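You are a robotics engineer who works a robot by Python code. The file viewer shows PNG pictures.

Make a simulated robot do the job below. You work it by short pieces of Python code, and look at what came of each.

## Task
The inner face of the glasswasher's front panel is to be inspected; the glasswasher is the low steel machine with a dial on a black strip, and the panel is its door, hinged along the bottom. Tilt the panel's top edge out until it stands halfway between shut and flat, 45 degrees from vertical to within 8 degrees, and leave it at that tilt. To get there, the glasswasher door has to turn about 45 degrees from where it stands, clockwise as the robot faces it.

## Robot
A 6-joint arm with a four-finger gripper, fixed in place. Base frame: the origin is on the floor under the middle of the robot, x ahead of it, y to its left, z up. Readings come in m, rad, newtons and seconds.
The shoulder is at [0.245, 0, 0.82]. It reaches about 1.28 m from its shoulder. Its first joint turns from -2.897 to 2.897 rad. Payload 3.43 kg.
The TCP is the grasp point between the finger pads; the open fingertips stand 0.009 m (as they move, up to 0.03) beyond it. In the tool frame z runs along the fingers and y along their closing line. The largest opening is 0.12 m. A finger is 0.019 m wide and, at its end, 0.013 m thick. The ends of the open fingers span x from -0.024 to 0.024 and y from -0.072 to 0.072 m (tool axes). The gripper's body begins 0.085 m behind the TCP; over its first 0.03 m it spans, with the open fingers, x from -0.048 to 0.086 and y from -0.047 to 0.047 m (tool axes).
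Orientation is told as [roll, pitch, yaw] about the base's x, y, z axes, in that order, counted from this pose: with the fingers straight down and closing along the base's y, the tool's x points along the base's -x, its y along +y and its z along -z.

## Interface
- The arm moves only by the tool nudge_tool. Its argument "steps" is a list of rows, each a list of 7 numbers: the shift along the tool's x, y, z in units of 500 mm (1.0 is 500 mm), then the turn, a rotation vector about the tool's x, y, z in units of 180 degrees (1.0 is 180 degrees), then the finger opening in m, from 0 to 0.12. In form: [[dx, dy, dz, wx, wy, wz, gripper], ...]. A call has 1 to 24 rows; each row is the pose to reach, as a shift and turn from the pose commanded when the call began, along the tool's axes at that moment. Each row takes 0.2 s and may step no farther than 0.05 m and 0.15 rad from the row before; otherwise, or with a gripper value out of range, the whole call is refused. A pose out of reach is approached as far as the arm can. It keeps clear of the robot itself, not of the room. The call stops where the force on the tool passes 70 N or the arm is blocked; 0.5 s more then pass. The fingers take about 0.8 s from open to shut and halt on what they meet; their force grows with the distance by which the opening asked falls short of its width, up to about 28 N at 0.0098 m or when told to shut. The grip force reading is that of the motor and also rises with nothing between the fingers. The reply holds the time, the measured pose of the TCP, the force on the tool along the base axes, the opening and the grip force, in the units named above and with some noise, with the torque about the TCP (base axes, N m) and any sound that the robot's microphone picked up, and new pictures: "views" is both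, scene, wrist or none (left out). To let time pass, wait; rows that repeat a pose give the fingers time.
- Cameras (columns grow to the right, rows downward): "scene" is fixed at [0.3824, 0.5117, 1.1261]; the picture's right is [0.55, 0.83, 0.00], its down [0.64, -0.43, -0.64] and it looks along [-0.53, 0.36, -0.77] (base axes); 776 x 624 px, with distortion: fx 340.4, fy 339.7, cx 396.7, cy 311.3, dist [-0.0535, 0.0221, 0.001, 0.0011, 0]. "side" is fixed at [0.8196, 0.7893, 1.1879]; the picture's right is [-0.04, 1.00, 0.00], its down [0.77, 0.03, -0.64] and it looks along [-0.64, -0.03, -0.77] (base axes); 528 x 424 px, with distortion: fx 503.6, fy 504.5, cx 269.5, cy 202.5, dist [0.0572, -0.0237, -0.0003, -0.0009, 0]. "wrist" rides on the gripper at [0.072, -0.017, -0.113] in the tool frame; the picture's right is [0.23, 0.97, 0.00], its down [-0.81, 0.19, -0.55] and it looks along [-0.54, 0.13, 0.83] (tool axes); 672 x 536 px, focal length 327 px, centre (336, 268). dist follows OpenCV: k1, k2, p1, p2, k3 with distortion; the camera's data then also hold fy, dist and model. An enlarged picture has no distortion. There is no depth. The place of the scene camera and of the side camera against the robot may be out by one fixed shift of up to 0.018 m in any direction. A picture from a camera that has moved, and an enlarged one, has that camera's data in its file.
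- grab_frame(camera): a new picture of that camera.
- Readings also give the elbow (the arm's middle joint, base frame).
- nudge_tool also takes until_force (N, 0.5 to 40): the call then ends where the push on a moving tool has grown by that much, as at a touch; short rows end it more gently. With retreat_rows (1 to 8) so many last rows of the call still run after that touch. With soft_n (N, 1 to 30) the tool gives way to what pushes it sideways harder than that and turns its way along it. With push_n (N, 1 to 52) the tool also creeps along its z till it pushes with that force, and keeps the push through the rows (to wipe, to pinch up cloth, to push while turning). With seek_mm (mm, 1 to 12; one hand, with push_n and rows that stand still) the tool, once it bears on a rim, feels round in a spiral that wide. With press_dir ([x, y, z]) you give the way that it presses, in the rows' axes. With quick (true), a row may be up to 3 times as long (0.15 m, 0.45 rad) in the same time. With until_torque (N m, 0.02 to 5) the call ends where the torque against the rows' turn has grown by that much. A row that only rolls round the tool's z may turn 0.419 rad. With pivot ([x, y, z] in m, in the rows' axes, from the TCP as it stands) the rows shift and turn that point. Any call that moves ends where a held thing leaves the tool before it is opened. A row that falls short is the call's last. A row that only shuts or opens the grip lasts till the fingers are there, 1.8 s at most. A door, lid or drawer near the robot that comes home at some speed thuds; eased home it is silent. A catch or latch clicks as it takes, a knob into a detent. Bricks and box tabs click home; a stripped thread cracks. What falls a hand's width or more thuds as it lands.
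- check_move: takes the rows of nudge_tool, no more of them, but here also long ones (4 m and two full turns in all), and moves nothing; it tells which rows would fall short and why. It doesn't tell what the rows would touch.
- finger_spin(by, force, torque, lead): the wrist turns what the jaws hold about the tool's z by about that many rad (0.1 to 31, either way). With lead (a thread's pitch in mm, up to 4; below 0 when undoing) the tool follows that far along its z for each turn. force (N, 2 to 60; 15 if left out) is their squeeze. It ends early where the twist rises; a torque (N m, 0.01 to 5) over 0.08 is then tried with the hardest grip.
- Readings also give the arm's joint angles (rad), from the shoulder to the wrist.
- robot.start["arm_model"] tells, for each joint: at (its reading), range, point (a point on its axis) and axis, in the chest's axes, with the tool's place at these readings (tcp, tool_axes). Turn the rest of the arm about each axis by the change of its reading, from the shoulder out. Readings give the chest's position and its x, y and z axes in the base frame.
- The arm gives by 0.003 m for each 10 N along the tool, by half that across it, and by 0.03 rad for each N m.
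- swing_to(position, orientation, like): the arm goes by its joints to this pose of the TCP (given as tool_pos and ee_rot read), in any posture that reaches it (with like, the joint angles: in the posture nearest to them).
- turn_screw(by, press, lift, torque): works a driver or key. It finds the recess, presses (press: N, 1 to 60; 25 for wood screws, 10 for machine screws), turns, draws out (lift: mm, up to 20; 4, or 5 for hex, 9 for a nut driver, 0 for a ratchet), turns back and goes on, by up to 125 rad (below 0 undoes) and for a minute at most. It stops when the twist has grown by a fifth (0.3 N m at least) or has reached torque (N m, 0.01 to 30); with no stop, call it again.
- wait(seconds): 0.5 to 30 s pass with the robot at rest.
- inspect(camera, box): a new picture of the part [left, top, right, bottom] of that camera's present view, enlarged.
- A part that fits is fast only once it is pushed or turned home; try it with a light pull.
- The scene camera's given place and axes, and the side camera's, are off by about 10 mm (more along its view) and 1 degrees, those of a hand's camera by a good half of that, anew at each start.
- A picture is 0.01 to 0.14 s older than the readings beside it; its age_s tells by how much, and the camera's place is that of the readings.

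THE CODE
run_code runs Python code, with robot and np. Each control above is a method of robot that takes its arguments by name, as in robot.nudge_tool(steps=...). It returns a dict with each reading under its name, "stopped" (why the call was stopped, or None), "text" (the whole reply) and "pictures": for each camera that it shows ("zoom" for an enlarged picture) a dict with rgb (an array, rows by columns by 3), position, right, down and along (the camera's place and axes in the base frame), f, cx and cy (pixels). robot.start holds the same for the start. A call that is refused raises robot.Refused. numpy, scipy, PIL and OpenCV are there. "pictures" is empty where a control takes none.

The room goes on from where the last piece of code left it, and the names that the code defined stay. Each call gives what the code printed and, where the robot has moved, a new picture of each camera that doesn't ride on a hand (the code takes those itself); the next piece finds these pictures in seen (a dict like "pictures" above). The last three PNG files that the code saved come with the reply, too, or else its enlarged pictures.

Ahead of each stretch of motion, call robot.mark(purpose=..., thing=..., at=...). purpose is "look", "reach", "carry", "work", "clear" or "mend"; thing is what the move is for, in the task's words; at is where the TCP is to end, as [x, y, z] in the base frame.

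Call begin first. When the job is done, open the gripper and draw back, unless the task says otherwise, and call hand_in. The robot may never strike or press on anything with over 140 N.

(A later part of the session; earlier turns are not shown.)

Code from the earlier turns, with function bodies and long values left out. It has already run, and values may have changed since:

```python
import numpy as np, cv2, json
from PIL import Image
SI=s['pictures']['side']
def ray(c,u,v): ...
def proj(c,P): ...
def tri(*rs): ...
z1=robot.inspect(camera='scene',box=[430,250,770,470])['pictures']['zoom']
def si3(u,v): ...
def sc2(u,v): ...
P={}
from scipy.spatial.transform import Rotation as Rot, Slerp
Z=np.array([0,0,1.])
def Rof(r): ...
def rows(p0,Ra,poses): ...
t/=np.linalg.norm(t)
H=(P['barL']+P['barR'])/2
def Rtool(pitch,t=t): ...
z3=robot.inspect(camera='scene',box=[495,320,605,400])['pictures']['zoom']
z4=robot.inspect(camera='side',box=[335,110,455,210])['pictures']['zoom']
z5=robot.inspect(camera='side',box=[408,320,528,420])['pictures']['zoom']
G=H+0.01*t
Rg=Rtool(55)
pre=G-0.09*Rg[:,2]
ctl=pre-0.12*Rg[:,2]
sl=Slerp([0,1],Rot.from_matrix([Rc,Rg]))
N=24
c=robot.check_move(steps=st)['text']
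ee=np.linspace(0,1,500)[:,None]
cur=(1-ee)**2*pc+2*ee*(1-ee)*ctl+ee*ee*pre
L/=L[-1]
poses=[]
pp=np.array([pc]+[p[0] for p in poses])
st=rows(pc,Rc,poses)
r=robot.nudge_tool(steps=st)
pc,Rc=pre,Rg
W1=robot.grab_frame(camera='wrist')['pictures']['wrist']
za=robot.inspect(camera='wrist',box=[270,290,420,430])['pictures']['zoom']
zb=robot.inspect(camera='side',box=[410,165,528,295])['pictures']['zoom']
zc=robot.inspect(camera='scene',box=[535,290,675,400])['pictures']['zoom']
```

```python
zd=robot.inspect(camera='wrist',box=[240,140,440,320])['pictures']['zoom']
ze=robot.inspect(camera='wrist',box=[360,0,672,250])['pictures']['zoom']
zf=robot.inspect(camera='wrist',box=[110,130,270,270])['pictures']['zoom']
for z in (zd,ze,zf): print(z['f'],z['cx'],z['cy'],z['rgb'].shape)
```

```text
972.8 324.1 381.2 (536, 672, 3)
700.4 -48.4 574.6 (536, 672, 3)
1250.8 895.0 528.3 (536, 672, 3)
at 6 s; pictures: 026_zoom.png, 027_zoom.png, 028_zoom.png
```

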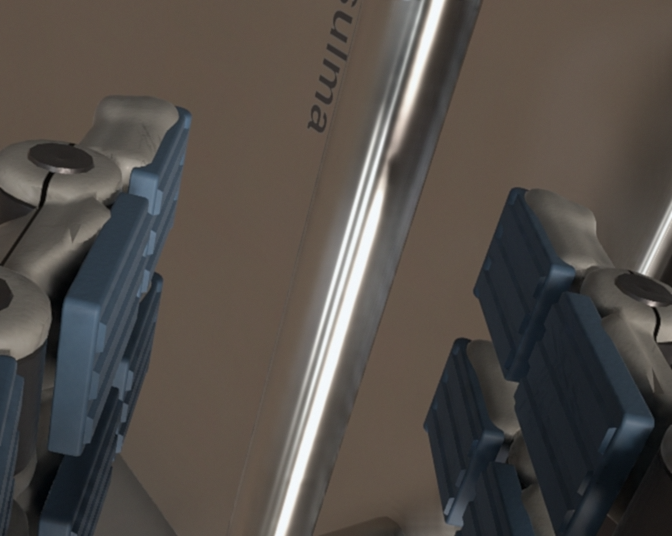

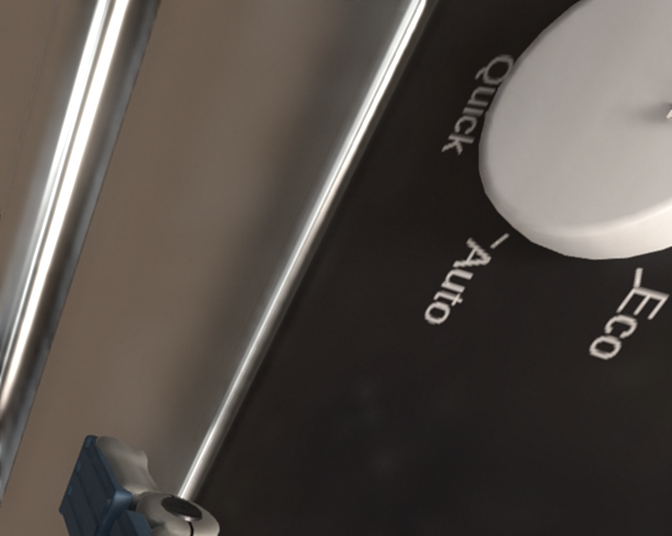

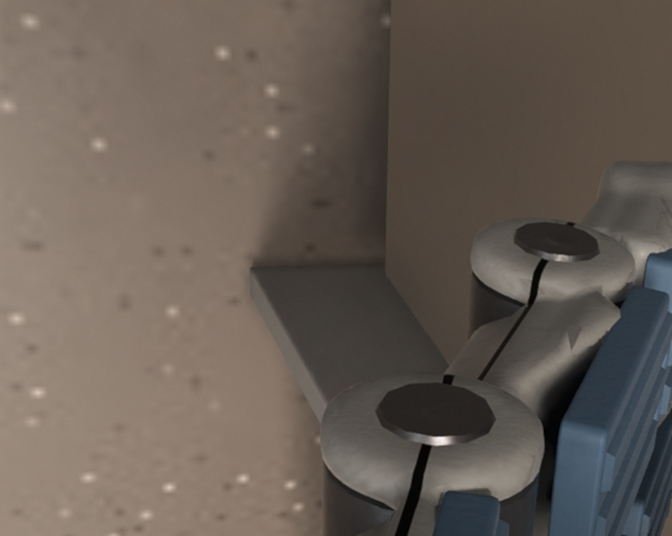

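```python
from scipy.optimize import least_squares
def w2(u,v): return ray(W1,(u+.5)/2-.5,(v+.5)/2-.5)
S,D,Wc=0,1,2
obs={
'eco':[(Wc,ray(ze,605,347)),(S,ray(zc,201,122)),(D,ray(z4,379,140))],
'auto':[(Wc,ray(ze,437,313)),(S,ray(zc,176,176)),(D,ray(z4,368,201))],
'bTL':[(Wc,w2(1070,666)),(D,ray(zb,292,16)),(S,ray(zc,484,148))],
'bTR':[(D,ray(zb,475,131)),(S,ray(zc,767,191))],
'bBR':[(D,ray(zb,445,181)),(S,ray(zc,703,251))],
'barR':[(Wc,ray(za,191,255)),(D,ray(zb,383,385)),(S,ray(z1,526,356))],
'barL':[(S,ray(z3,82,257)),(D,ray(z4,66,260))],
'postR':[(Wc,ray(za,392,122)),(D,ray(zb,402,296)),(S,ray(z1,481,303))],
'postL':[(S,ray(z3,146,128)),(D,ray(z4,185,229))],
'logo':[(Wc,ray(zd,318,119)),(D,ray(zb,174,266))],
'doorBR':[(Wc,ray(zf,385,272)),(D,ray(z5,283,348)),(S,ray(z1,360,485))],
'doorBL':[(S,ray(z1,33,421)),(D,si3(951,805))],
'doorTL':[(S,ray(z1,100,212)),(D,ray(z4,29,49))],
'doorTR':[(Wc,ray(za,384,479)),(S,ray(z1,621,297))],
'start':[(Wc,ray(za,502,458)),(S,ray(z1,579,274))],
'foot':[(Wc,ray(zf,250,268)),(S,ray(z1,364,543))],
'fridgeBR':[(S,sc2(857,797)),(D,si3(924,738))],
'towel':[(S,ray(z1,264,63)),(D,si3(1315,208))],
'fh':[(S,sc2(428,612)),(D,si3(431,94))],
'p1':[(Wc,ray(zd,645,288)),(S,ray(zc,325,353))],
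'p2':[(Wc,w2(953,581)),(S,ray(zc,379,355))],
'p3':[(Wc,w2(1114,970)),(S,ray(zc,472,390))],
'q1':[(Wc,ray(zf,556,240))],'q2':[(Wc,ray(zf,436,410))],'q3':[(Wc,w2(300,872))],
'tu':[(Wc,ray(zd,512,189)),(S,ray(zc,282,384))],
'tu2':[(Wc,ray(zd,424,425)),(D,ray(zb,171,182))],
'tl':[(Wc,ray(zd,190,110))],
'tl2':[(D,ray(zb,100,270))],
}
keys=list(obs)
pm=np.array(r['tool_pos']);Rm=Rof(r)
X0=[]
for k in keys:
    rs=[o[1] for o in obs[k]]
    X0.append(tri(*rs)[0] if len(rs)>1 else pm.copy())
def res(x):
    cam=x[:18].reshape(3,6);X=dict(zip(keys,x[18:].reshape(-1,3)));o=[]
    for i,(sp,sr) in enumerate(((.014,.014),(.014,.014),(.004,.008))): o+=list(cam[i,:3]/sp)+list(cam[i,3:]/sr)
    Rs=[Rot.from_rotvec(c[3:]).as_matrix() for c in cam]
    for k in keys:
        for i,(p,d) in obs[k]:
            v=X[k]-p-cam[i,:3];v/=np.linalg.norm(v)
            o+=list((v-Rs[i]@d)/(.003 if i==2 else .0018))
    T={k:Rm.T@(X[k]-pm) for k in keys};m=np.array([1,-1,1])
    for a,b in (('p1','q1'),('p2','q2'),('p3','q3'),('tu','tl'),('tu2','tl2')): o+=list((T[a]-m*T[b])/.001)
    o+=[(T['tu'][0]-.0235)/.001,(T['tu2'][0]+.0235)/.001,(T['tu'][1]-.025)/.001,(T['tu2'][1]-.025)/.001,(T['tu'][2]-T['tu2'][2])/.001]
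    o+=[X['foot'][2]/.004]
    for a,b in (('barL','barR'),('barL','postL'),('barR','postR'),('doorTL','doorTR'),('doorBL','doorBR')): o.append((X[a][2]-X[b][2])/.0015)
    for a,b in (('doorTL','doorBL'),('doorTR','doorBR')): o+=list((X[a]-X[b])[:2]/.003)
    return np.array(o)
f=least_squares(res,np.r_[np.zeros(18),np.ravel(X0)],loss='soft_l1',x_scale=.01)
cam=f.x[:18].reshape(3,6);X=dict(zip(keys,f.x[18:].reshape(-1,3)))
print(f.cost,np.abs(res(f.x)).max());print(cam)
t2=X['barR']-X['barL']+X['doorTR']-X['doorTL'];t2[2]=0;t2/=np.linalg.norm(t2);n2=np.cross(t2,Z);H2=(X['barL']+X['barR'])/2
print(t2,H2,Rm.T@(H2-pm))
for k in keys: print(k,X[k],'tnz',np.array([t2@(X[k]-H2),n2@(X[k]-H2),X[k][2]]),'tool',Rm.T@(X[k]-pm))
```

```text
7.13941453291989 1.6730133945103385
[[-0.0139  0.0023  0.0119  0.002  -0.0234 -0.0027]
 [-0.0121  0.0036  0.006   0.0068  0.0036  0.0012]
 [-0.0004 -0.0021 -0.0012  0.0037  0.0016  0.004 ]]
[0.709  0.7052 0.    ] [0.3005 1.0146 0.5562] [0.0081 0.0109 0.0766]
eco [0.227  1.0066 0.6606] tnz [-0.0577 -0.0461  0.6606] tool [0.0655 0.109  0.0179]
auto [0.2294 1.0092 0.6313] tnz [-0.0542 -0.0462  0.6313] tool [0.0621 0.0921 0.0419]
bTL [0.289  1.0697 0.6685] tnz [ 0.0307 -0.0471  0.6685] tool [-0.0229  0.1141  0.0119]
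bTR [0.3514 1.1322 0.6678] tnz [ 0.1191 -0.0474  0.6678] tool [-0.1112  0.1136  0.0126]
bBR [0.3518 1.1324 0.6342] tnz [ 0.1194 -0.0473  0.6342] tool [-0.1116  0.0942  0.04  ]
barR [0.407  1.1206 0.556 ] tnz [0.1503 0.     0.556 ] tool [-0.1422  0.0103  0.0766]
barL [0.1939 0.9087 0.5563] tnz [-0.1503 -0.      0.5563] tool [0.1583 0.0115 0.0767]
postR [0.3555 1.1416 0.5552] tnz [ 0.1285 -0.0512  0.5552] tool [-0.1206  0.0518  0.1068]
postL [0.172  0.9591 0.5562] tnz [-0.1302 -0.0512  0.5562] tool [0.1382 0.0532 0.1063]
logo [0.285  1.0701 0.4733] tnz [ 0.0281 -0.0503  0.4733] tool [-0.0201  0.0042  0.1733]
doorBR [0.4202 1.2083 0.1107] tnz [ 0.2215 -0.0529  0.1107] tool [-0.2132 -0.2032  0.471 ]
doorBL [0.1041 0.8926 0.1106] tnz [-0.2253 -0.052   0.1106] tool [ 0.2336 -0.2025  0.471 ]
doorTL [0.1045 0.8939 0.5932] tnz [-0.2241 -0.0526  0.5932] tool [0.2319 0.076  0.0769]
doorTR [0.4202 1.208  0.5931] tnz [ 0.2213 -0.0527  0.5931] tool [-0.2134  0.0745  0.0766]
start [0.3873 1.1668 0.6202] tnz [ 0.1689 -0.0467  0.6202] tool [-0.161   0.0854  0.051 ]
foot [0.481  1.2161 0.0003] tnz [ 0.2701 -0.0155  0.0003] tool [-0.2615 -0.2975  0.5396]
fridgeBR [0.0502 0.8661 0.1268] tnz [-0.2822 -0.0713  0.1268] tool [ 0.2905 -0.1773  0.4689]
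towel [0.121  1.0328 0.7194] tnz [-0.1144 -0.1395  0.7194] tool [0.1218 0.2193 0.0237]
fh [-0.3005  0.4428  0.5111] tnz [-0.8294 -0.0184  0.5111] tool [0.8374 0.0028 0.1249]
p1 [0.3054 0.9856 0.6356] tnz [-0.017   0.0241  0.6356] tool [ 0.025   0.0371 -0.0022]
p2 [0.3184 0.9736 0.6627] tnz [-0.0162  0.0417  0.6627] tool [ 0.0243  0.0383 -0.0345]
p3 [0.3443 0.9473 0.7024] tnz [-0.0164  0.0786  0.7024] tool [ 0.0246  0.031  -0.0882]
q1 [0.3483 0.9427 0.5928] tnz [-0.0168  0.0847  0.5928] tool [ 0.0251 -0.0372 -0.0022]
q2 [0.3627 0.9294 0.6185] tnz [-0.0161  0.1043  0.6185] tool [ 0.0244 -0.0383 -0.0344]
q3 [0.3802 0.9114 0.6667] tnz [-0.0163  0.1294  0.6667] tool [ 0.0246 -0.0311 -0.0883]
tu [0.3012 0.9925 0.6036] tnz [-0.0151  0.0161  0.6036] tool [0.0232 0.0251 0.0286]
tu2 [0.334  1.0255 0.6035] tnz [0.0314 0.0159 0.6035] tool [-0.0234  0.0251  0.0287]
tl [0.3299 0.9634 0.5746] tnz [-0.0153  0.057   0.5746] tool [ 0.0235 -0.025   0.0287]
tl2 [0.363  0.9965 0.5746] tnz [0.0316 0.057  0.5746] tool [-0.0233 -0.0251  0.0287]
at 6 s; pictures: none, as the robot has not moved
```

```python
def cray(i,rr):
    return rr[0]+cam[i,:3],Rot.from_rotvec(cam[i,3:]).apply(rr[1])
def onplane(rr,p0,nn):
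    o,d=rr;return o+d*((p0-o)@nn)/(d@nn)
for uv in ((512,189),(558,267),(565,294),(628,415),(475,290),(506,376)):
    print(uv,Rm.T@(onplane(cray(2,ray(zd,*uv)),pm+Rm[:,1]*.025,Rm[:,1])-pm))
for z_,uv in ((za,(146,240)),(za,(207,0)),(za,(322,0)),(za,(242,255)),(zd,(481,0)),(zd,(362,0)),(zd,(313,535)),(zd,(229,530)),(ze,(160,0))):
    o,d=cray(2,ray(z_,*uv));m=np.cross(d,t2);m/=np.linalg.norm(m);print(uv,round((H2-o)@m,4))
t,n,H=t2,n2,H2
G=H+0.008*t
hinge=G-n*0.067;hinge[2]=0.12
def arc(a,pitch,d=0.008):
    R=Rtool(pitch,t);return hinge+Rot.from_rotvec(t*np.radians(a)).apply(G-hinge)-d*R[:,2],R
for p0,p1 in ((55,20),(55,25),(55,30)):
    poses=[(*arc(a,p0+(p1-p0)*a/45),0.04) for a in (0,15,30,40,45,48)]
    poses.append((poses[-2][0]-0.1*poses[-2][1][:,2],poses[-2][1],0.05))
    print(p0,p1,poses[4][0],robot.check_move(steps=rows(pc,Rc,poses))['text'])
```

```text
(512, 189) [0.0232 0.025  0.028 ]
(558, 267) [ 0.0254  0.025  -0.0027]
(565, 294) [ 0.0246  0.025  -0.0083]
(628, 415) [ 0.0259  0.025  -0.0354]
(475, 290) [0.0053 0.025  0.0279]
(506, 376) [ 0.007   0.025  -0.0003]
(146, 240) -0.0106
(207, 0) -0.0106
(322, 0) 0.0103
(242, 255) 0.0105
(481, 0) 0.0101
(362, 0) -0.011
(313, 535) 0.0106
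(229, 530) -0.0107
(160, 0) 0.0102
55 20 [0.5151 0.8102 0.3838] would fall short: row 5, 6 (row 5: joint 2 at its end (1 is at the shoulder); short by 0.003 m and 0.0 rad; another posture of the arm reaches the last pose)
55 25 [0.5149 0.8104 0.3844] would fall short: row 6 (row 6: joint 2 at its end (1 is at the shoulder); short by 0.008 m and 0.017 rad; another posture of the arm reaches the last pose)
55 30 [0.5147 0.8106 0.385 ] every row is in reach
at 6 s; pictures: scene, side
```

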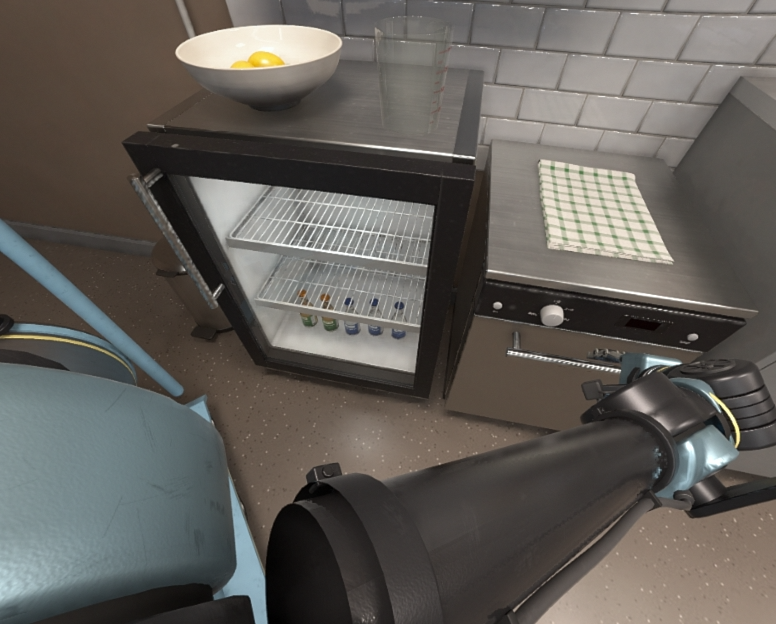

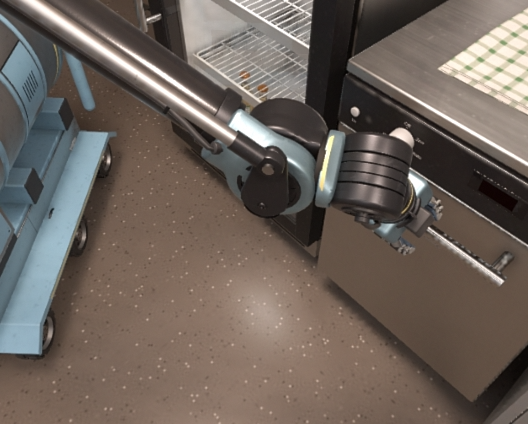

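```python
pg,Rg2=arc(0,55)
def line(p0,Ra,p1,Rb,g0,g1,N):
    sl=Slerp([0,1],Rot.from_matrix([Ra,Rb]));o=[]
    for i in range(1,N+1):
        u=i/N;e=u*u*(3-2*u);o.append((p0+(p1-p0)*e,sl(e).as_matrix(),g0+(g1-g0)*e))
    return o
robot.mark(purpose='reach',thing="glasswasher door's handle",at=[float(x) for x in pg])
r=robot.nudge_tool(steps=rows(pm,Rm,line(pm,Rm,pg,Rg2,0.05,0.04,8)),views='wrist');print(r['text'],pg)
W2=r['pictures']['wrist']
im=cv2.resize(W2['rgb'],None,fx=2,fy=2,interpolation=cv2.INTER_CUBIC)
def cproj(i,c,Pts):
    c=dict(c);Q=Rot.from_rotvec(cam[i,3:])
    c['position']=c['position']+cam[i,:3]
    for k in ('right','down','along'): c[k]=Q.apply(c[k])
    return proj(c,Pts)
for q in cproj(2,W2,np.array([H+t*x for x in np.linspace(-.06,.15,22)])): cv2.circle(im,(int(q[0]*2),int(q[1]*2)),3,(255,0,0),-1)
Image.fromarray(im).save('w.png')
```

```text
time_s: 7.8
tool_pos: [0.3097, 1.0196, 0.5637]
ee_rot: [0.606, 0.002, 0.789]
force: [0.4, 1.8, -0.7]
moment: [-0.03, 0.03, 0.0]
finger_gap: 0.0418
finger_force: 0.1
joint angles: [-1.407, 1.187, 0.0, 2.14, 0.501, 1.232, 0.529]
elbow: [0.322, 0.4548, 1.0052]
joints allow a turn about the tool's z of: [2.443, -3.491]
chest position: [0.2556, -0.001, 0.8155]
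chest axes: [[0.9999, 0.0002, -0.0132], [-0.0002, 1.0, -0.0002], [0.0132, 0.0002, 0.9999]] [0.3094 1.017  0.5627]
at 8 s; pictures: scene, side, w.png
```

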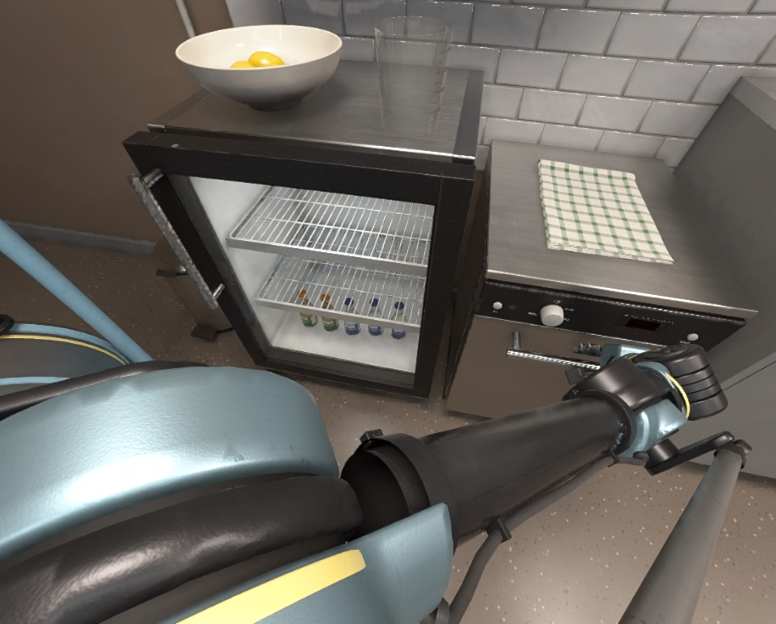

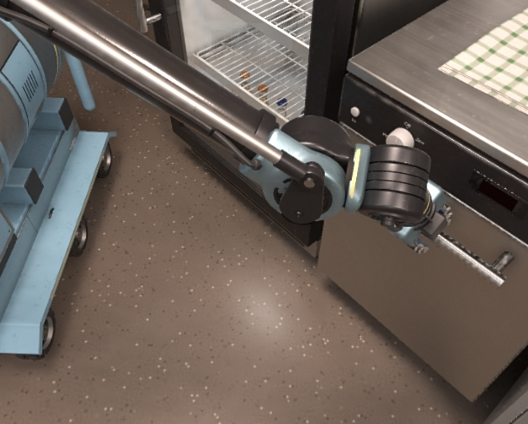

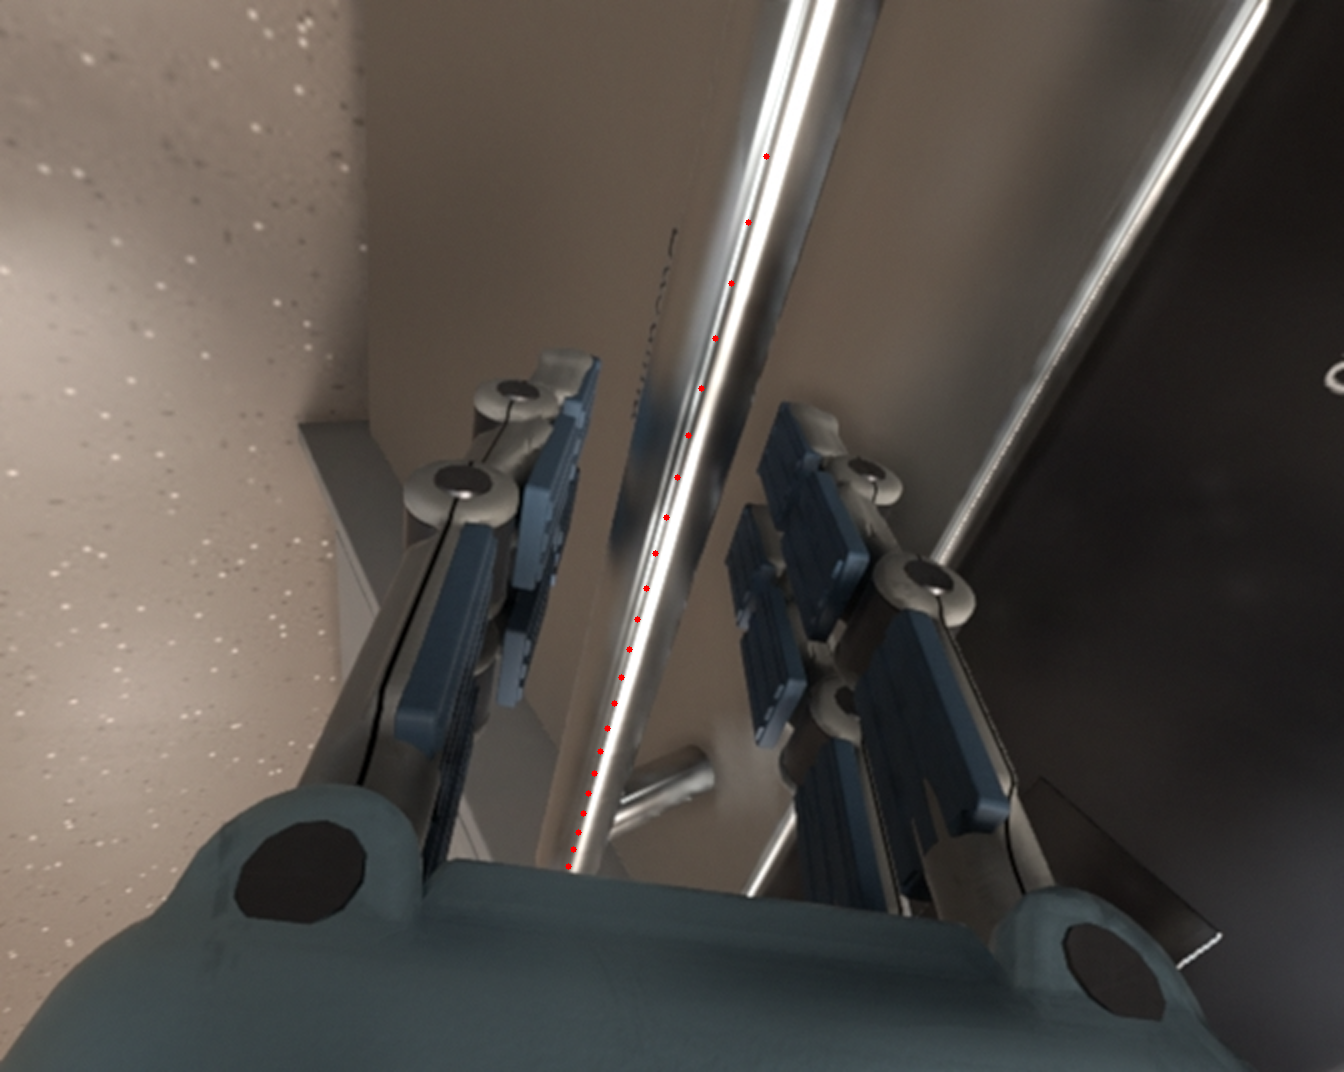

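```python
r=robot.nudge_tool(steps=[[0,0,0,0,0,0,0.0]],views='wrist');print(r['text'])
W3=r['pictures']['wrist'];Image.fromarray(W3['rgb']).resize((1344,1072),Image.LANCZOS).save('w.png')
print(Rof(r).T@(G-np.array(r['tool_pos'])),Rof(r).T@np.array(r['force']))
```

```text
time_s: 8.6
tool_pos: [0.311, 1.0191, 0.5643]
ee_rot: [0.606, 0.002, 0.789]
force: [0.5, -4.3, 0.1]
mean force: [0.61, -2.14, 0.5]
moment: [0.13, 0.01, 0.0]
finger_gap: 0.0208
finger_force: 28.3
joint angles: [-1.405, 1.185, 0.0, 2.142, 0.503, 1.234, 0.529]
elbow: [0.322, 0.4523, 1.0071]
joints allow a turn about the tool's z of: [2.443, -3.491]
chest position: [0.2556, -0.0011, 0.8155]
chest axes: [[0.9999, 0.0002, -0.0133], [-0.0002, 1.0, -0.0001], [0.0133, 0.0001, 0.9999]]
[ 0.0026 -0.0011  0.0091] [ 2.6994 -2.7279 -2.0055]
at 9 s; pictures: scene, side, w.png
```

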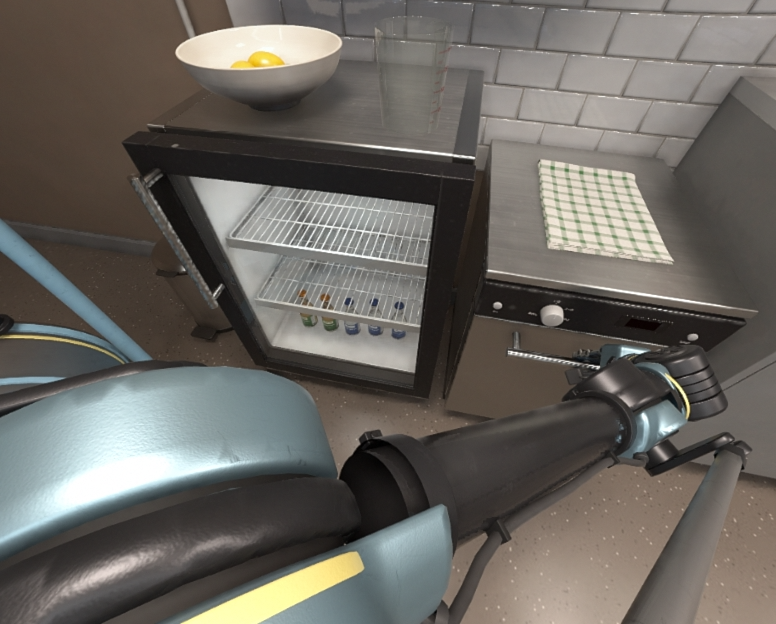

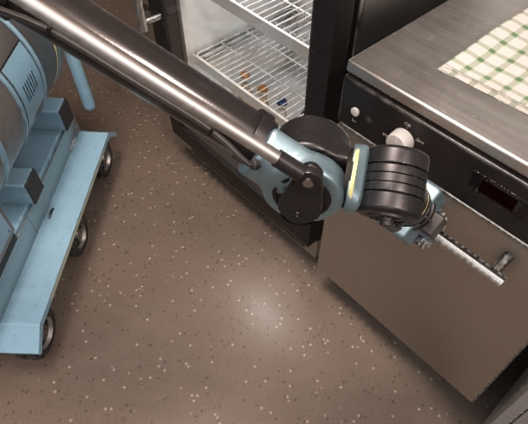

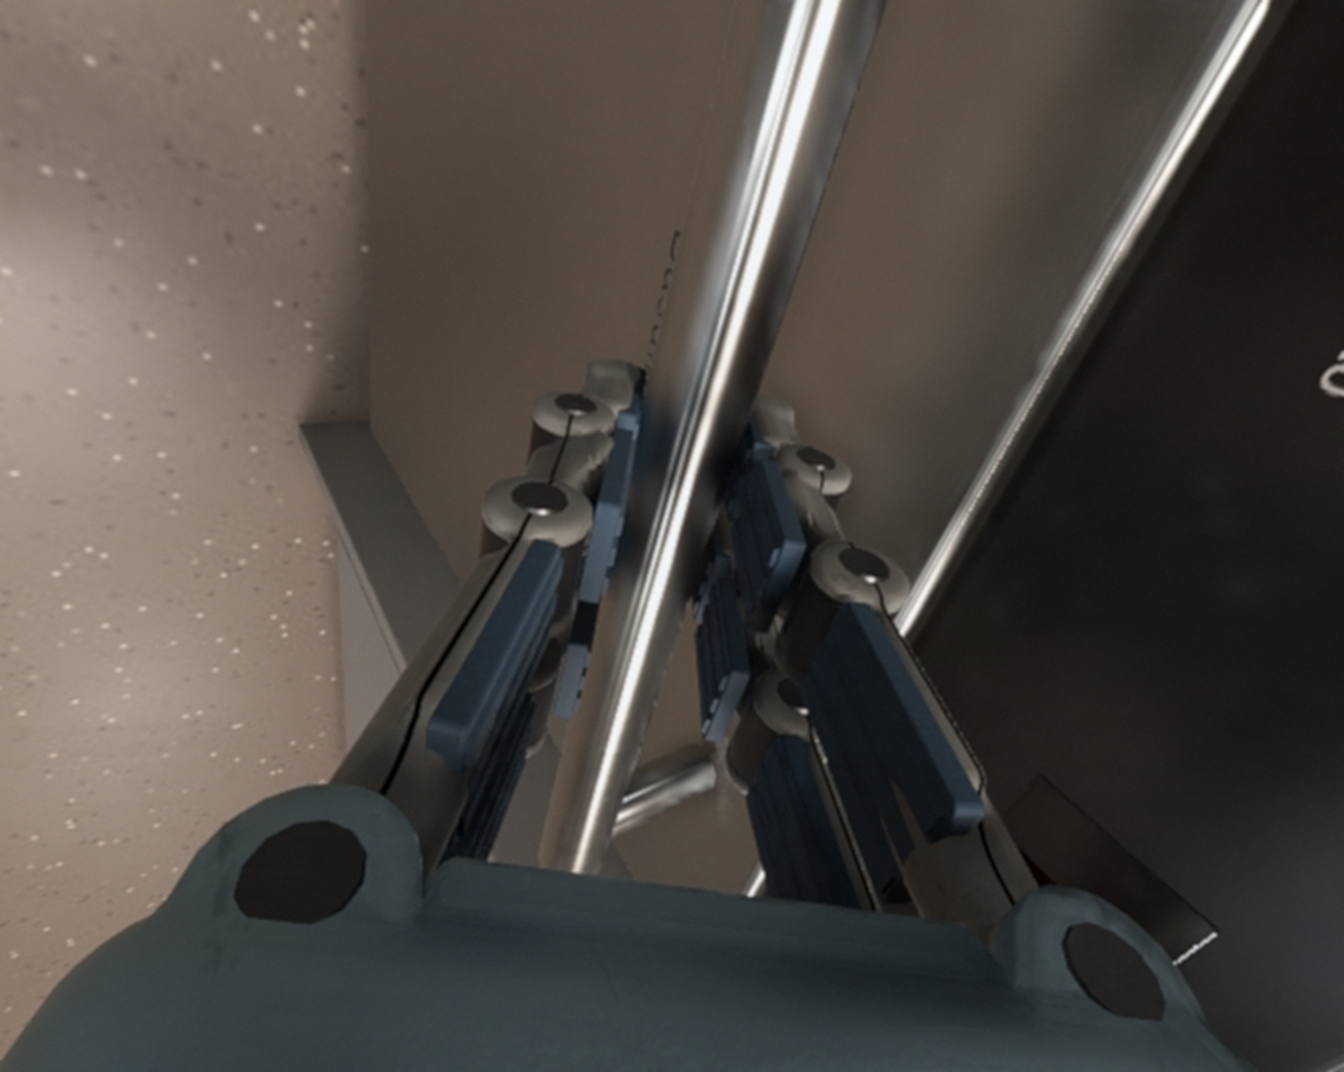

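```python
def pitch(a): return 55-25*(1-(1-min(a,45)/45)**1.7)
def seg(a0,a1,N):
    o=[]
    for i in range(1,N+1):
        u=i/N;a=a0+(a1-a0)*u*u*(3-2*u);o.append((*arc(a,pitch(a)),0.0))
    return o
robot.mark(purpose='work',thing="glasswasher door",at=[float(x) for x in arc(45,30)[0]])
r=robot.nudge_tool(steps=rows(*arc(0,55),seg(0,15,16)),views='wrist');print(r['text'],arc(15,pitch(15))[0])
W4=r['pictures']['wrist'];Image.fromarray(W4['rgb']).resize((1344,1072),Image.LANCZOS).save('w.png')
def rep(r):
    R=Rof(r);B=np.array(r['tool_pos'])+R@np.array([0.002,-0.001,0.009]);v=B-hinge;v-=t*(v@t);u=v/np.linalg.norm(v);F=np.array(r['force'])
    v0=G-hinge
    print('bar n,z',n@(B-G),B[2],'radius',np.linalg.norm(v),np.linalg.norm(v0),'angle',np.degrees(np.arctan2(v@n,v[2])-np.arctan2(v0@n,v0[2])),'F rad,tan,ax',F@u,F@np.cross(t,u),F@t)
rep(r)
```

```text
time_s: 12.1
tool_pos: [0.3872, 0.9417, 0.5308]
ee_rot: [0.83, -0.004, 0.782]
force: [-4.1, 10.3, 0.2]
moment: [0.18, 0.14, -0.02]
finger_gap: 0.0208
finger_force: 27.3
joint angles: [-1.264, 1.145, 0.0, 2.395, 0.757, 1.216, 0.333]
elbow: [0.3844, 0.4313, 1.0253]
joints allow a turn about the tool's z of: [2.618, -3.316]
chest position: [0.2556, -0.0009, 0.8155]
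chest axes: [[0.9999, 0.0001, -0.0132], [-0.0001, 1.0, -0.0003], [0.0132, 0.0003, 0.9999]] [0.3883 0.9377 0.5294]
bar n,z 0.10689535844076564 0.523980241304015 radius 0.43981772480346054 0.44126934094055237 angle 14.55644253916304 F rad,tan,ax -3.8467848175453816 -9.442394659180115 4.356997781476272
at 12 s; pictures: scene, side, w.png
```

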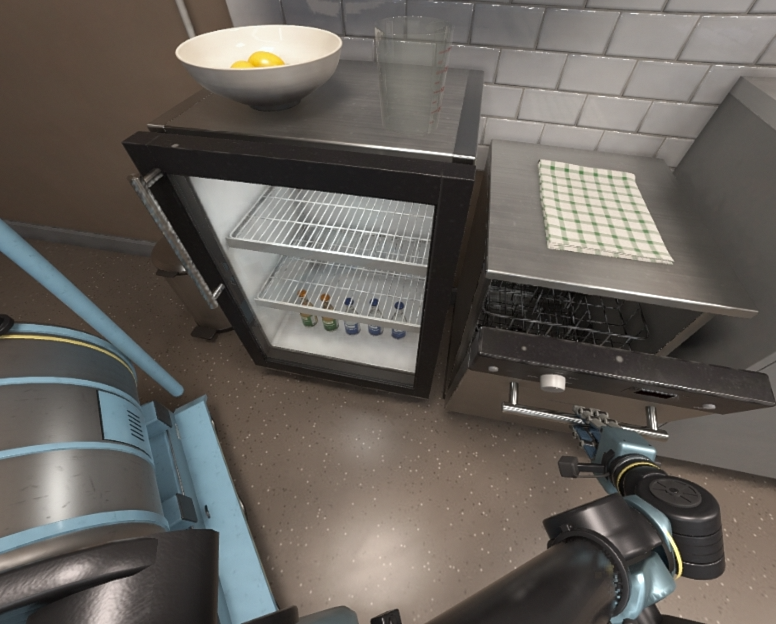

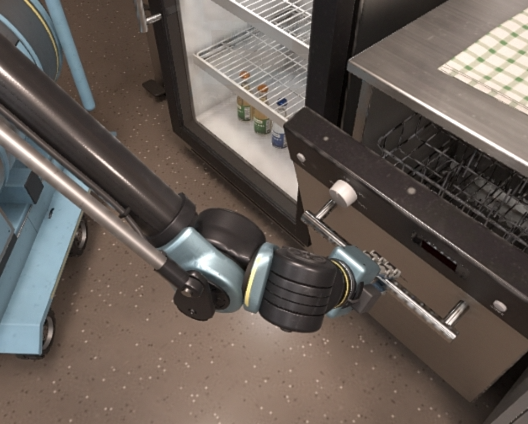

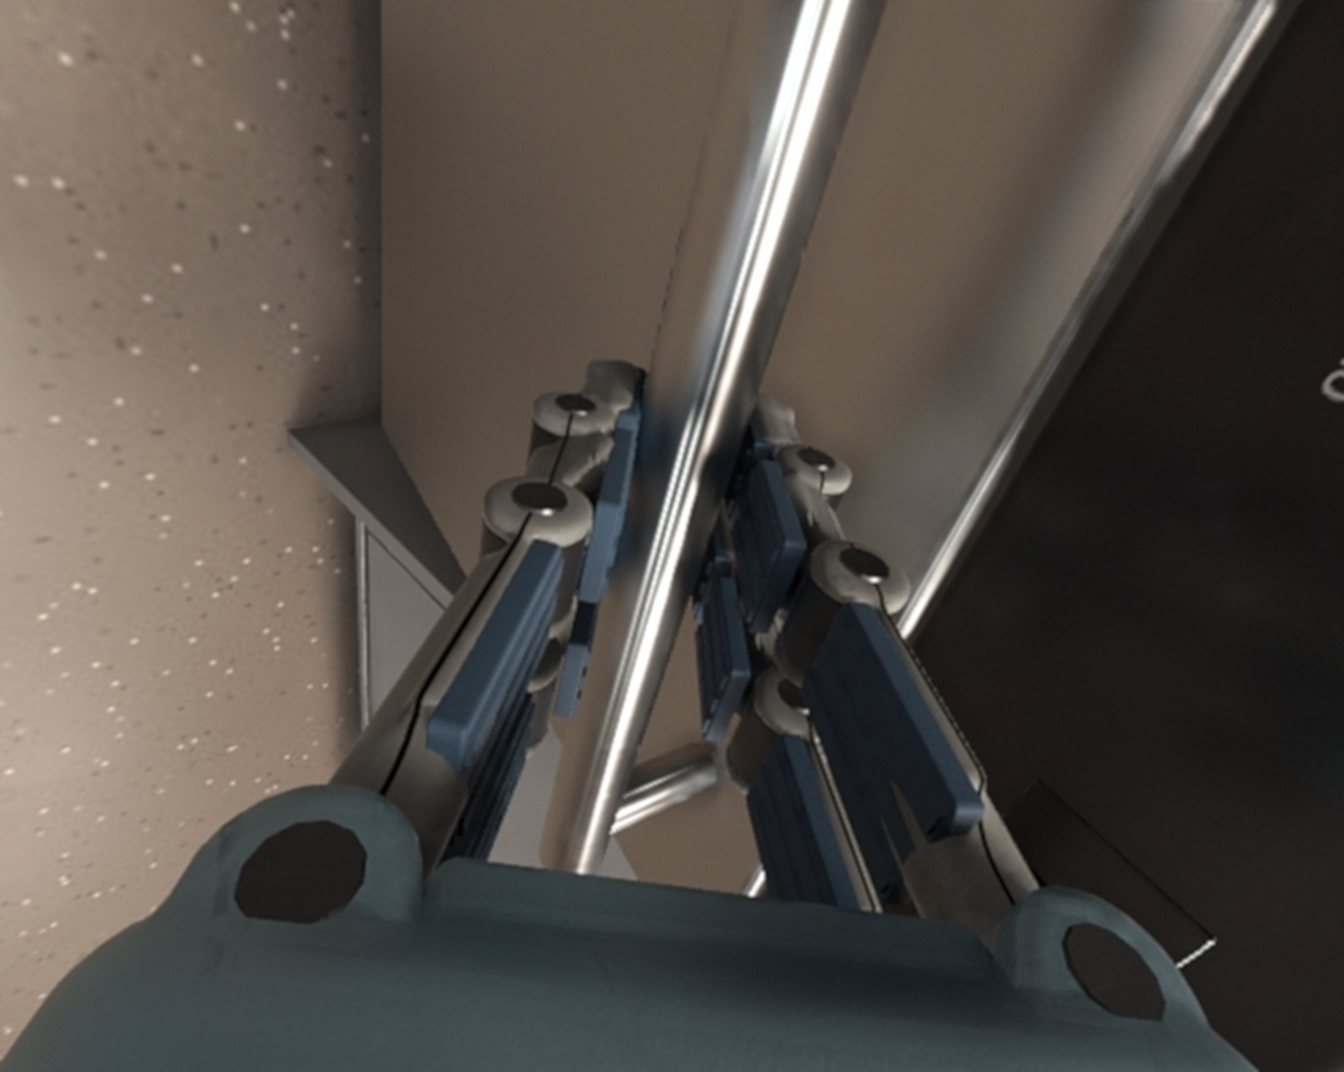

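```python
y1=robot.inspect(camera='side',box=[408,320,528,420])['pictures']['zoom']
y2=robot.inspect(camera='side',box=[390,220,528,345])['pictures']['zoom']
y3=robot.inspect(camera='scene',box=[435,320,575,430])['pictures']['zoom']
```

```text
at 12 s; pictures: 039_zoom.png, 040_zoom.png, 041_zoom.png
```

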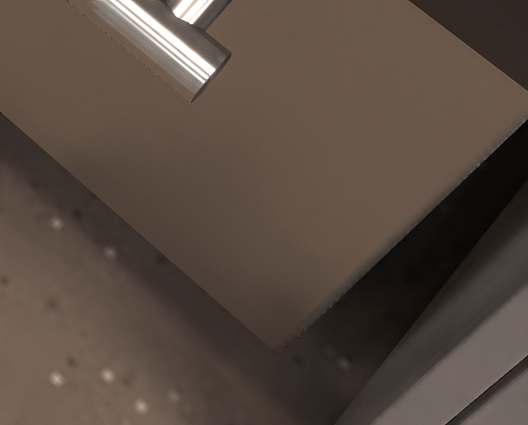

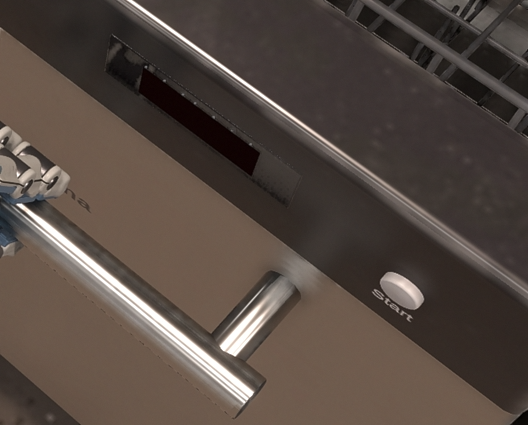

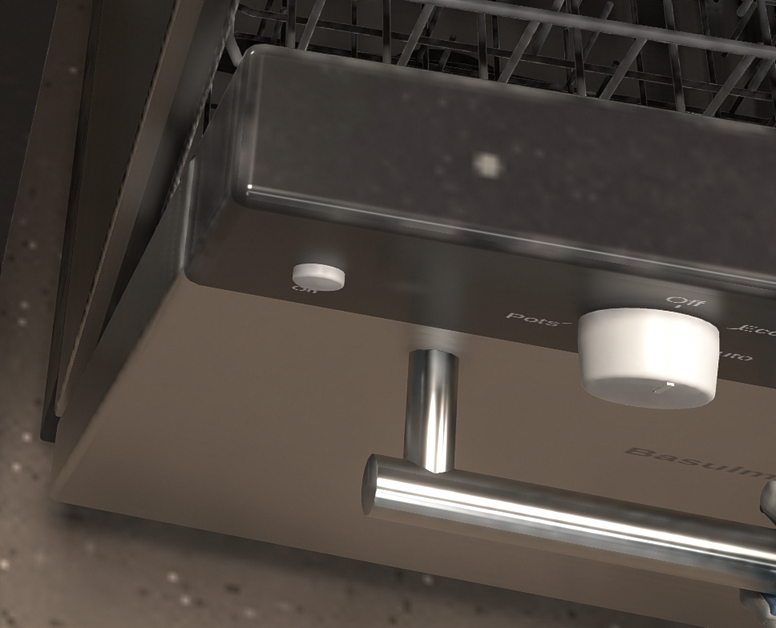

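```python
o15=[('barR',D,ray(y1,211,79)),('doorBR',D,ray(y1,277,351)),('barR',D,ray(y2,251,399)),('start',D,ray(y2,393,306)),('logo',D,ray(y2,85,206)),('bTL',D,ray(y2,112,35)),('bBR',D,ray(y2,289,206)),('barL',S,ray(y3,370,485)),('doorBL',S,ray(y3,51,498)),('auto',S,ray(y3,744,358))]
def doorfit(sets,h0=(-.067,.12),free=True):
    def rs(x):
        h=H+n*x[0];h[2]=x[1];o=[(x[0]-h0[0])/(.03 if free else .001),(x[1]-h0[1])/(.03 if free else .001)]
        for j,ob in enumerate(sets):
            Q=Rot.from_rotvec(t*np.radians(x[2+j]))
            for k,i,rr in ob:
                p,d=cray(i,rr);v=h+Q.apply(X[k]-h)-p;o+=list((v/np.linalg.norm(v)-d)/.002)
        return np.array(o)
    f=least_squares(rs,[*h0]+[20]*len(sets),loss='soft_l1',x_scale=[.01,.01]+[1]*len(sets));return f.x,f.cost
print(doorfit([o15]))
print(np.degrees(r['ee_rot'][0]))
```

```text
(array([-0.0812,  0.1153, 14.0306]), np.float64(1.4240727582307013))
47.55549699585833
at 12 s; pictures: none, as the robot has not moved
```

```python
pc,Rc=arc(15,pitch(15)); Bc=pc+0.008*Rc[:,2]; pit0=pitch(15)
hinge=G-n*0.077;hinge[2]=0.113
v=Bc-hinge
poses=[];N=22
for i in range(1,N+1):
    u=i/N;e=u*u*(3-2*u)
    R=Rtool(pit0+(29-pit0)*e,t)
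    poses.append((hinge+Rot.from_rotvec(t*np.radians(31*e)).apply(v*(1-0.002*e))-0.008*R[:,2],R,0.0))
st=rows(pc,Rc,poses)
c=robot.check_move(steps=st)['text'];print(c)
if 'every row' in c:
    robot.mark(purpose='work',thing="glasswasher door",at=[float(x) for x in poses[-1][0]])
    r=robot.nudge_tool(steps=st,views='wrist');print(r['text'],poses[-1][0])
    pc,Rc=poses[-1][:2]
    W5=r['pictures']['wrist'];Image.fromarray(W5['rgb']).resize((1344,1072),Image.LANCZOS).save('w.png')
    rep(r)
```

```text
every row is in reach
time_s: 16.7
tool_pos: [0.5213, 0.8069, 0.3764]
ee_rot: [1.07, -0.002, 0.779]
force: [1.3, 0.4, 9.7]
moment: [0.19, 0.13, 0.07]
finger_gap: 0.0214
finger_force: 28.5
joint angles: [-1.002, 1.403, 0.0, 2.707, 1.049, 1.37, 0.099]
elbow: [0.5113, 0.4144, 0.9022]
joints allow a turn about the tool's z of: [2.793, -2.967]
chest position: [0.2556, -0.0013, 0.8155]
chest axes: [[0.9999, 0.0001, -0.0132], [-0.0001, 1.0, 0.0002], [0.0132, -0.0002, 0.9999]] [0.5189 0.8064 0.372 ]
bar n,z 0.2955829111353184 0.3711976918337689 radius 0.4533035117207393 0.44979303722168734 angle 45.421269782595786 F rad,tan,ax 6.045480041095511 -7.6120374453329225 1.2037678362397208
at 17 s; pictures: scene, side, w.png
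```

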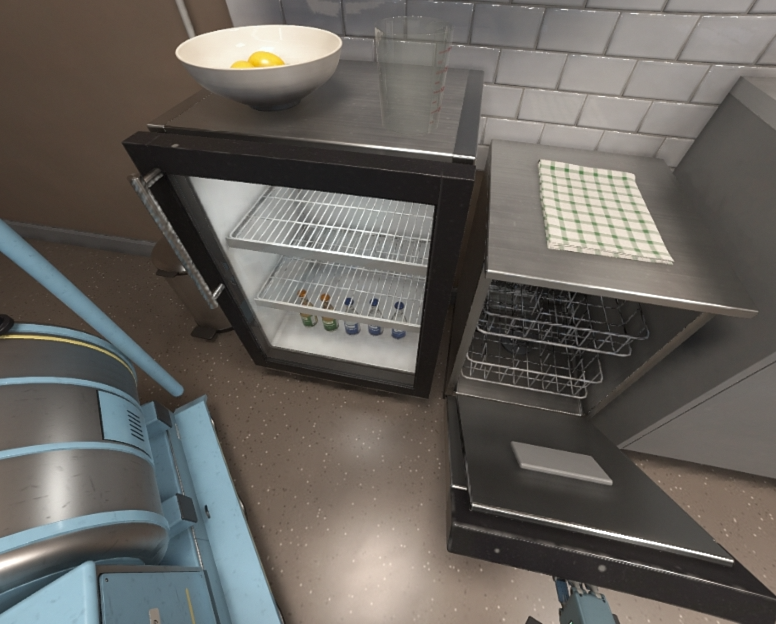

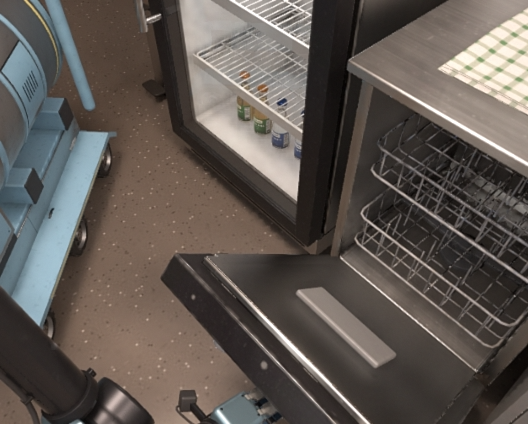

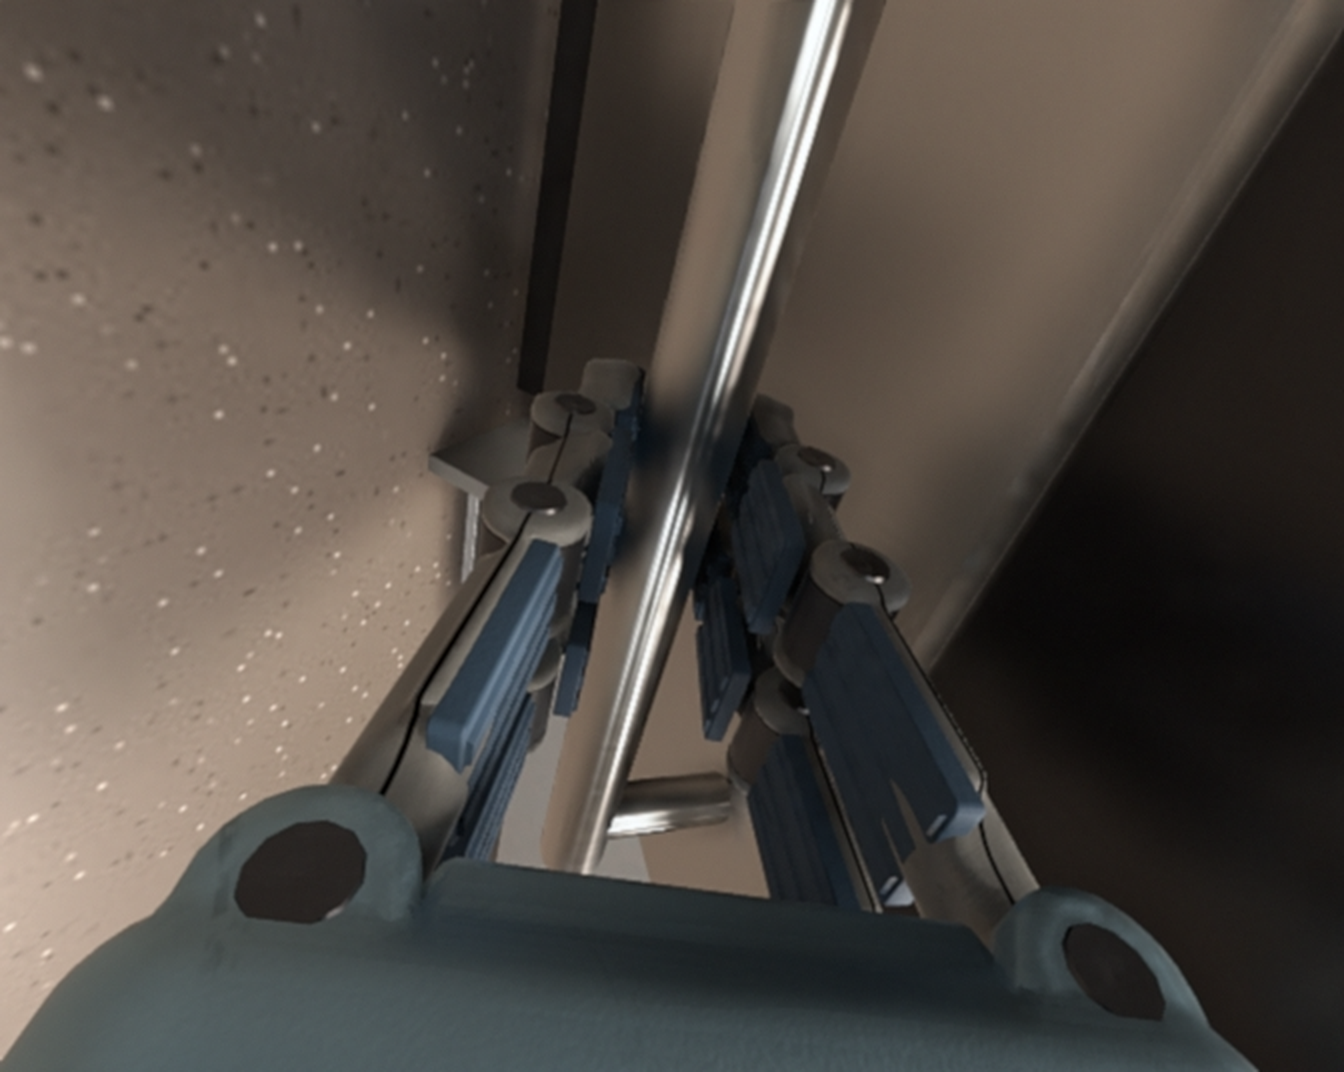

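```python
def edge_angle(c,i,a,b,off=-0.225):
    A,B=[onplane(cray(i,ray(c,*uv)),H+t*off,t) for uv in (a,b)];v=A-B
    return np.degrees(np.arctan2(v@n,v[2])),A,B
ang=edge_angle(SI,D,(177,254),(330,255));print(ang)
before=robot.grab_frame(camera='side')['pictures']['side']
if abs(ang[0]-45)<4:
    pend=pc-0.17*Rc[:,2]+0.04*n
    robot.mark(purpose='clear',thing="glasswasher door's handle",at=[float(x) for x in pend])
    r=robot.nudge_tool(steps=[[0,0,0,0,0,0,0.042]],views='wrist');print(r['text'])
    Image.fromarray(r['pictures']['wrist']['rgb']).resize((1344,1072),Image.LANCZOS).save('w.png')
```

```text
(np.float64(45.14619839707783), array([0.3628, 0.633 , 0.5323]), array([0.073 , 0.9243, 0.1234]))
time_s: 17.6
tool_pos: [0.5199, 0.8072, 0.3765]
ee_rot: [1.07, 0.0, 0.779]
force: [-0.1, 0.5, 0.9]
mean force: [-0.7, -0.6, -0.18]
moment: [0.03, 0.0, 0.0]
finger_gap: 0.0421
finger_force: 0.1
joint angles: [-1.002, 1.403, 0.0, 2.705, 1.049, 1.372, 0.099]
elbow: [0.5129, 0.4173, 0.9049]
joints allow a turn about the tool's z of: [2.793, -2.967]
chest position: [0.2557, -0.0011, 0.8154]
chest axes: [[0.9999, 0.0001, -0.0133], [-0.0001, 1.0, -0.0001], [0.0133, 0.0001, 0.9999]]
at 18 s; pictures: scene, side, w.png
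```

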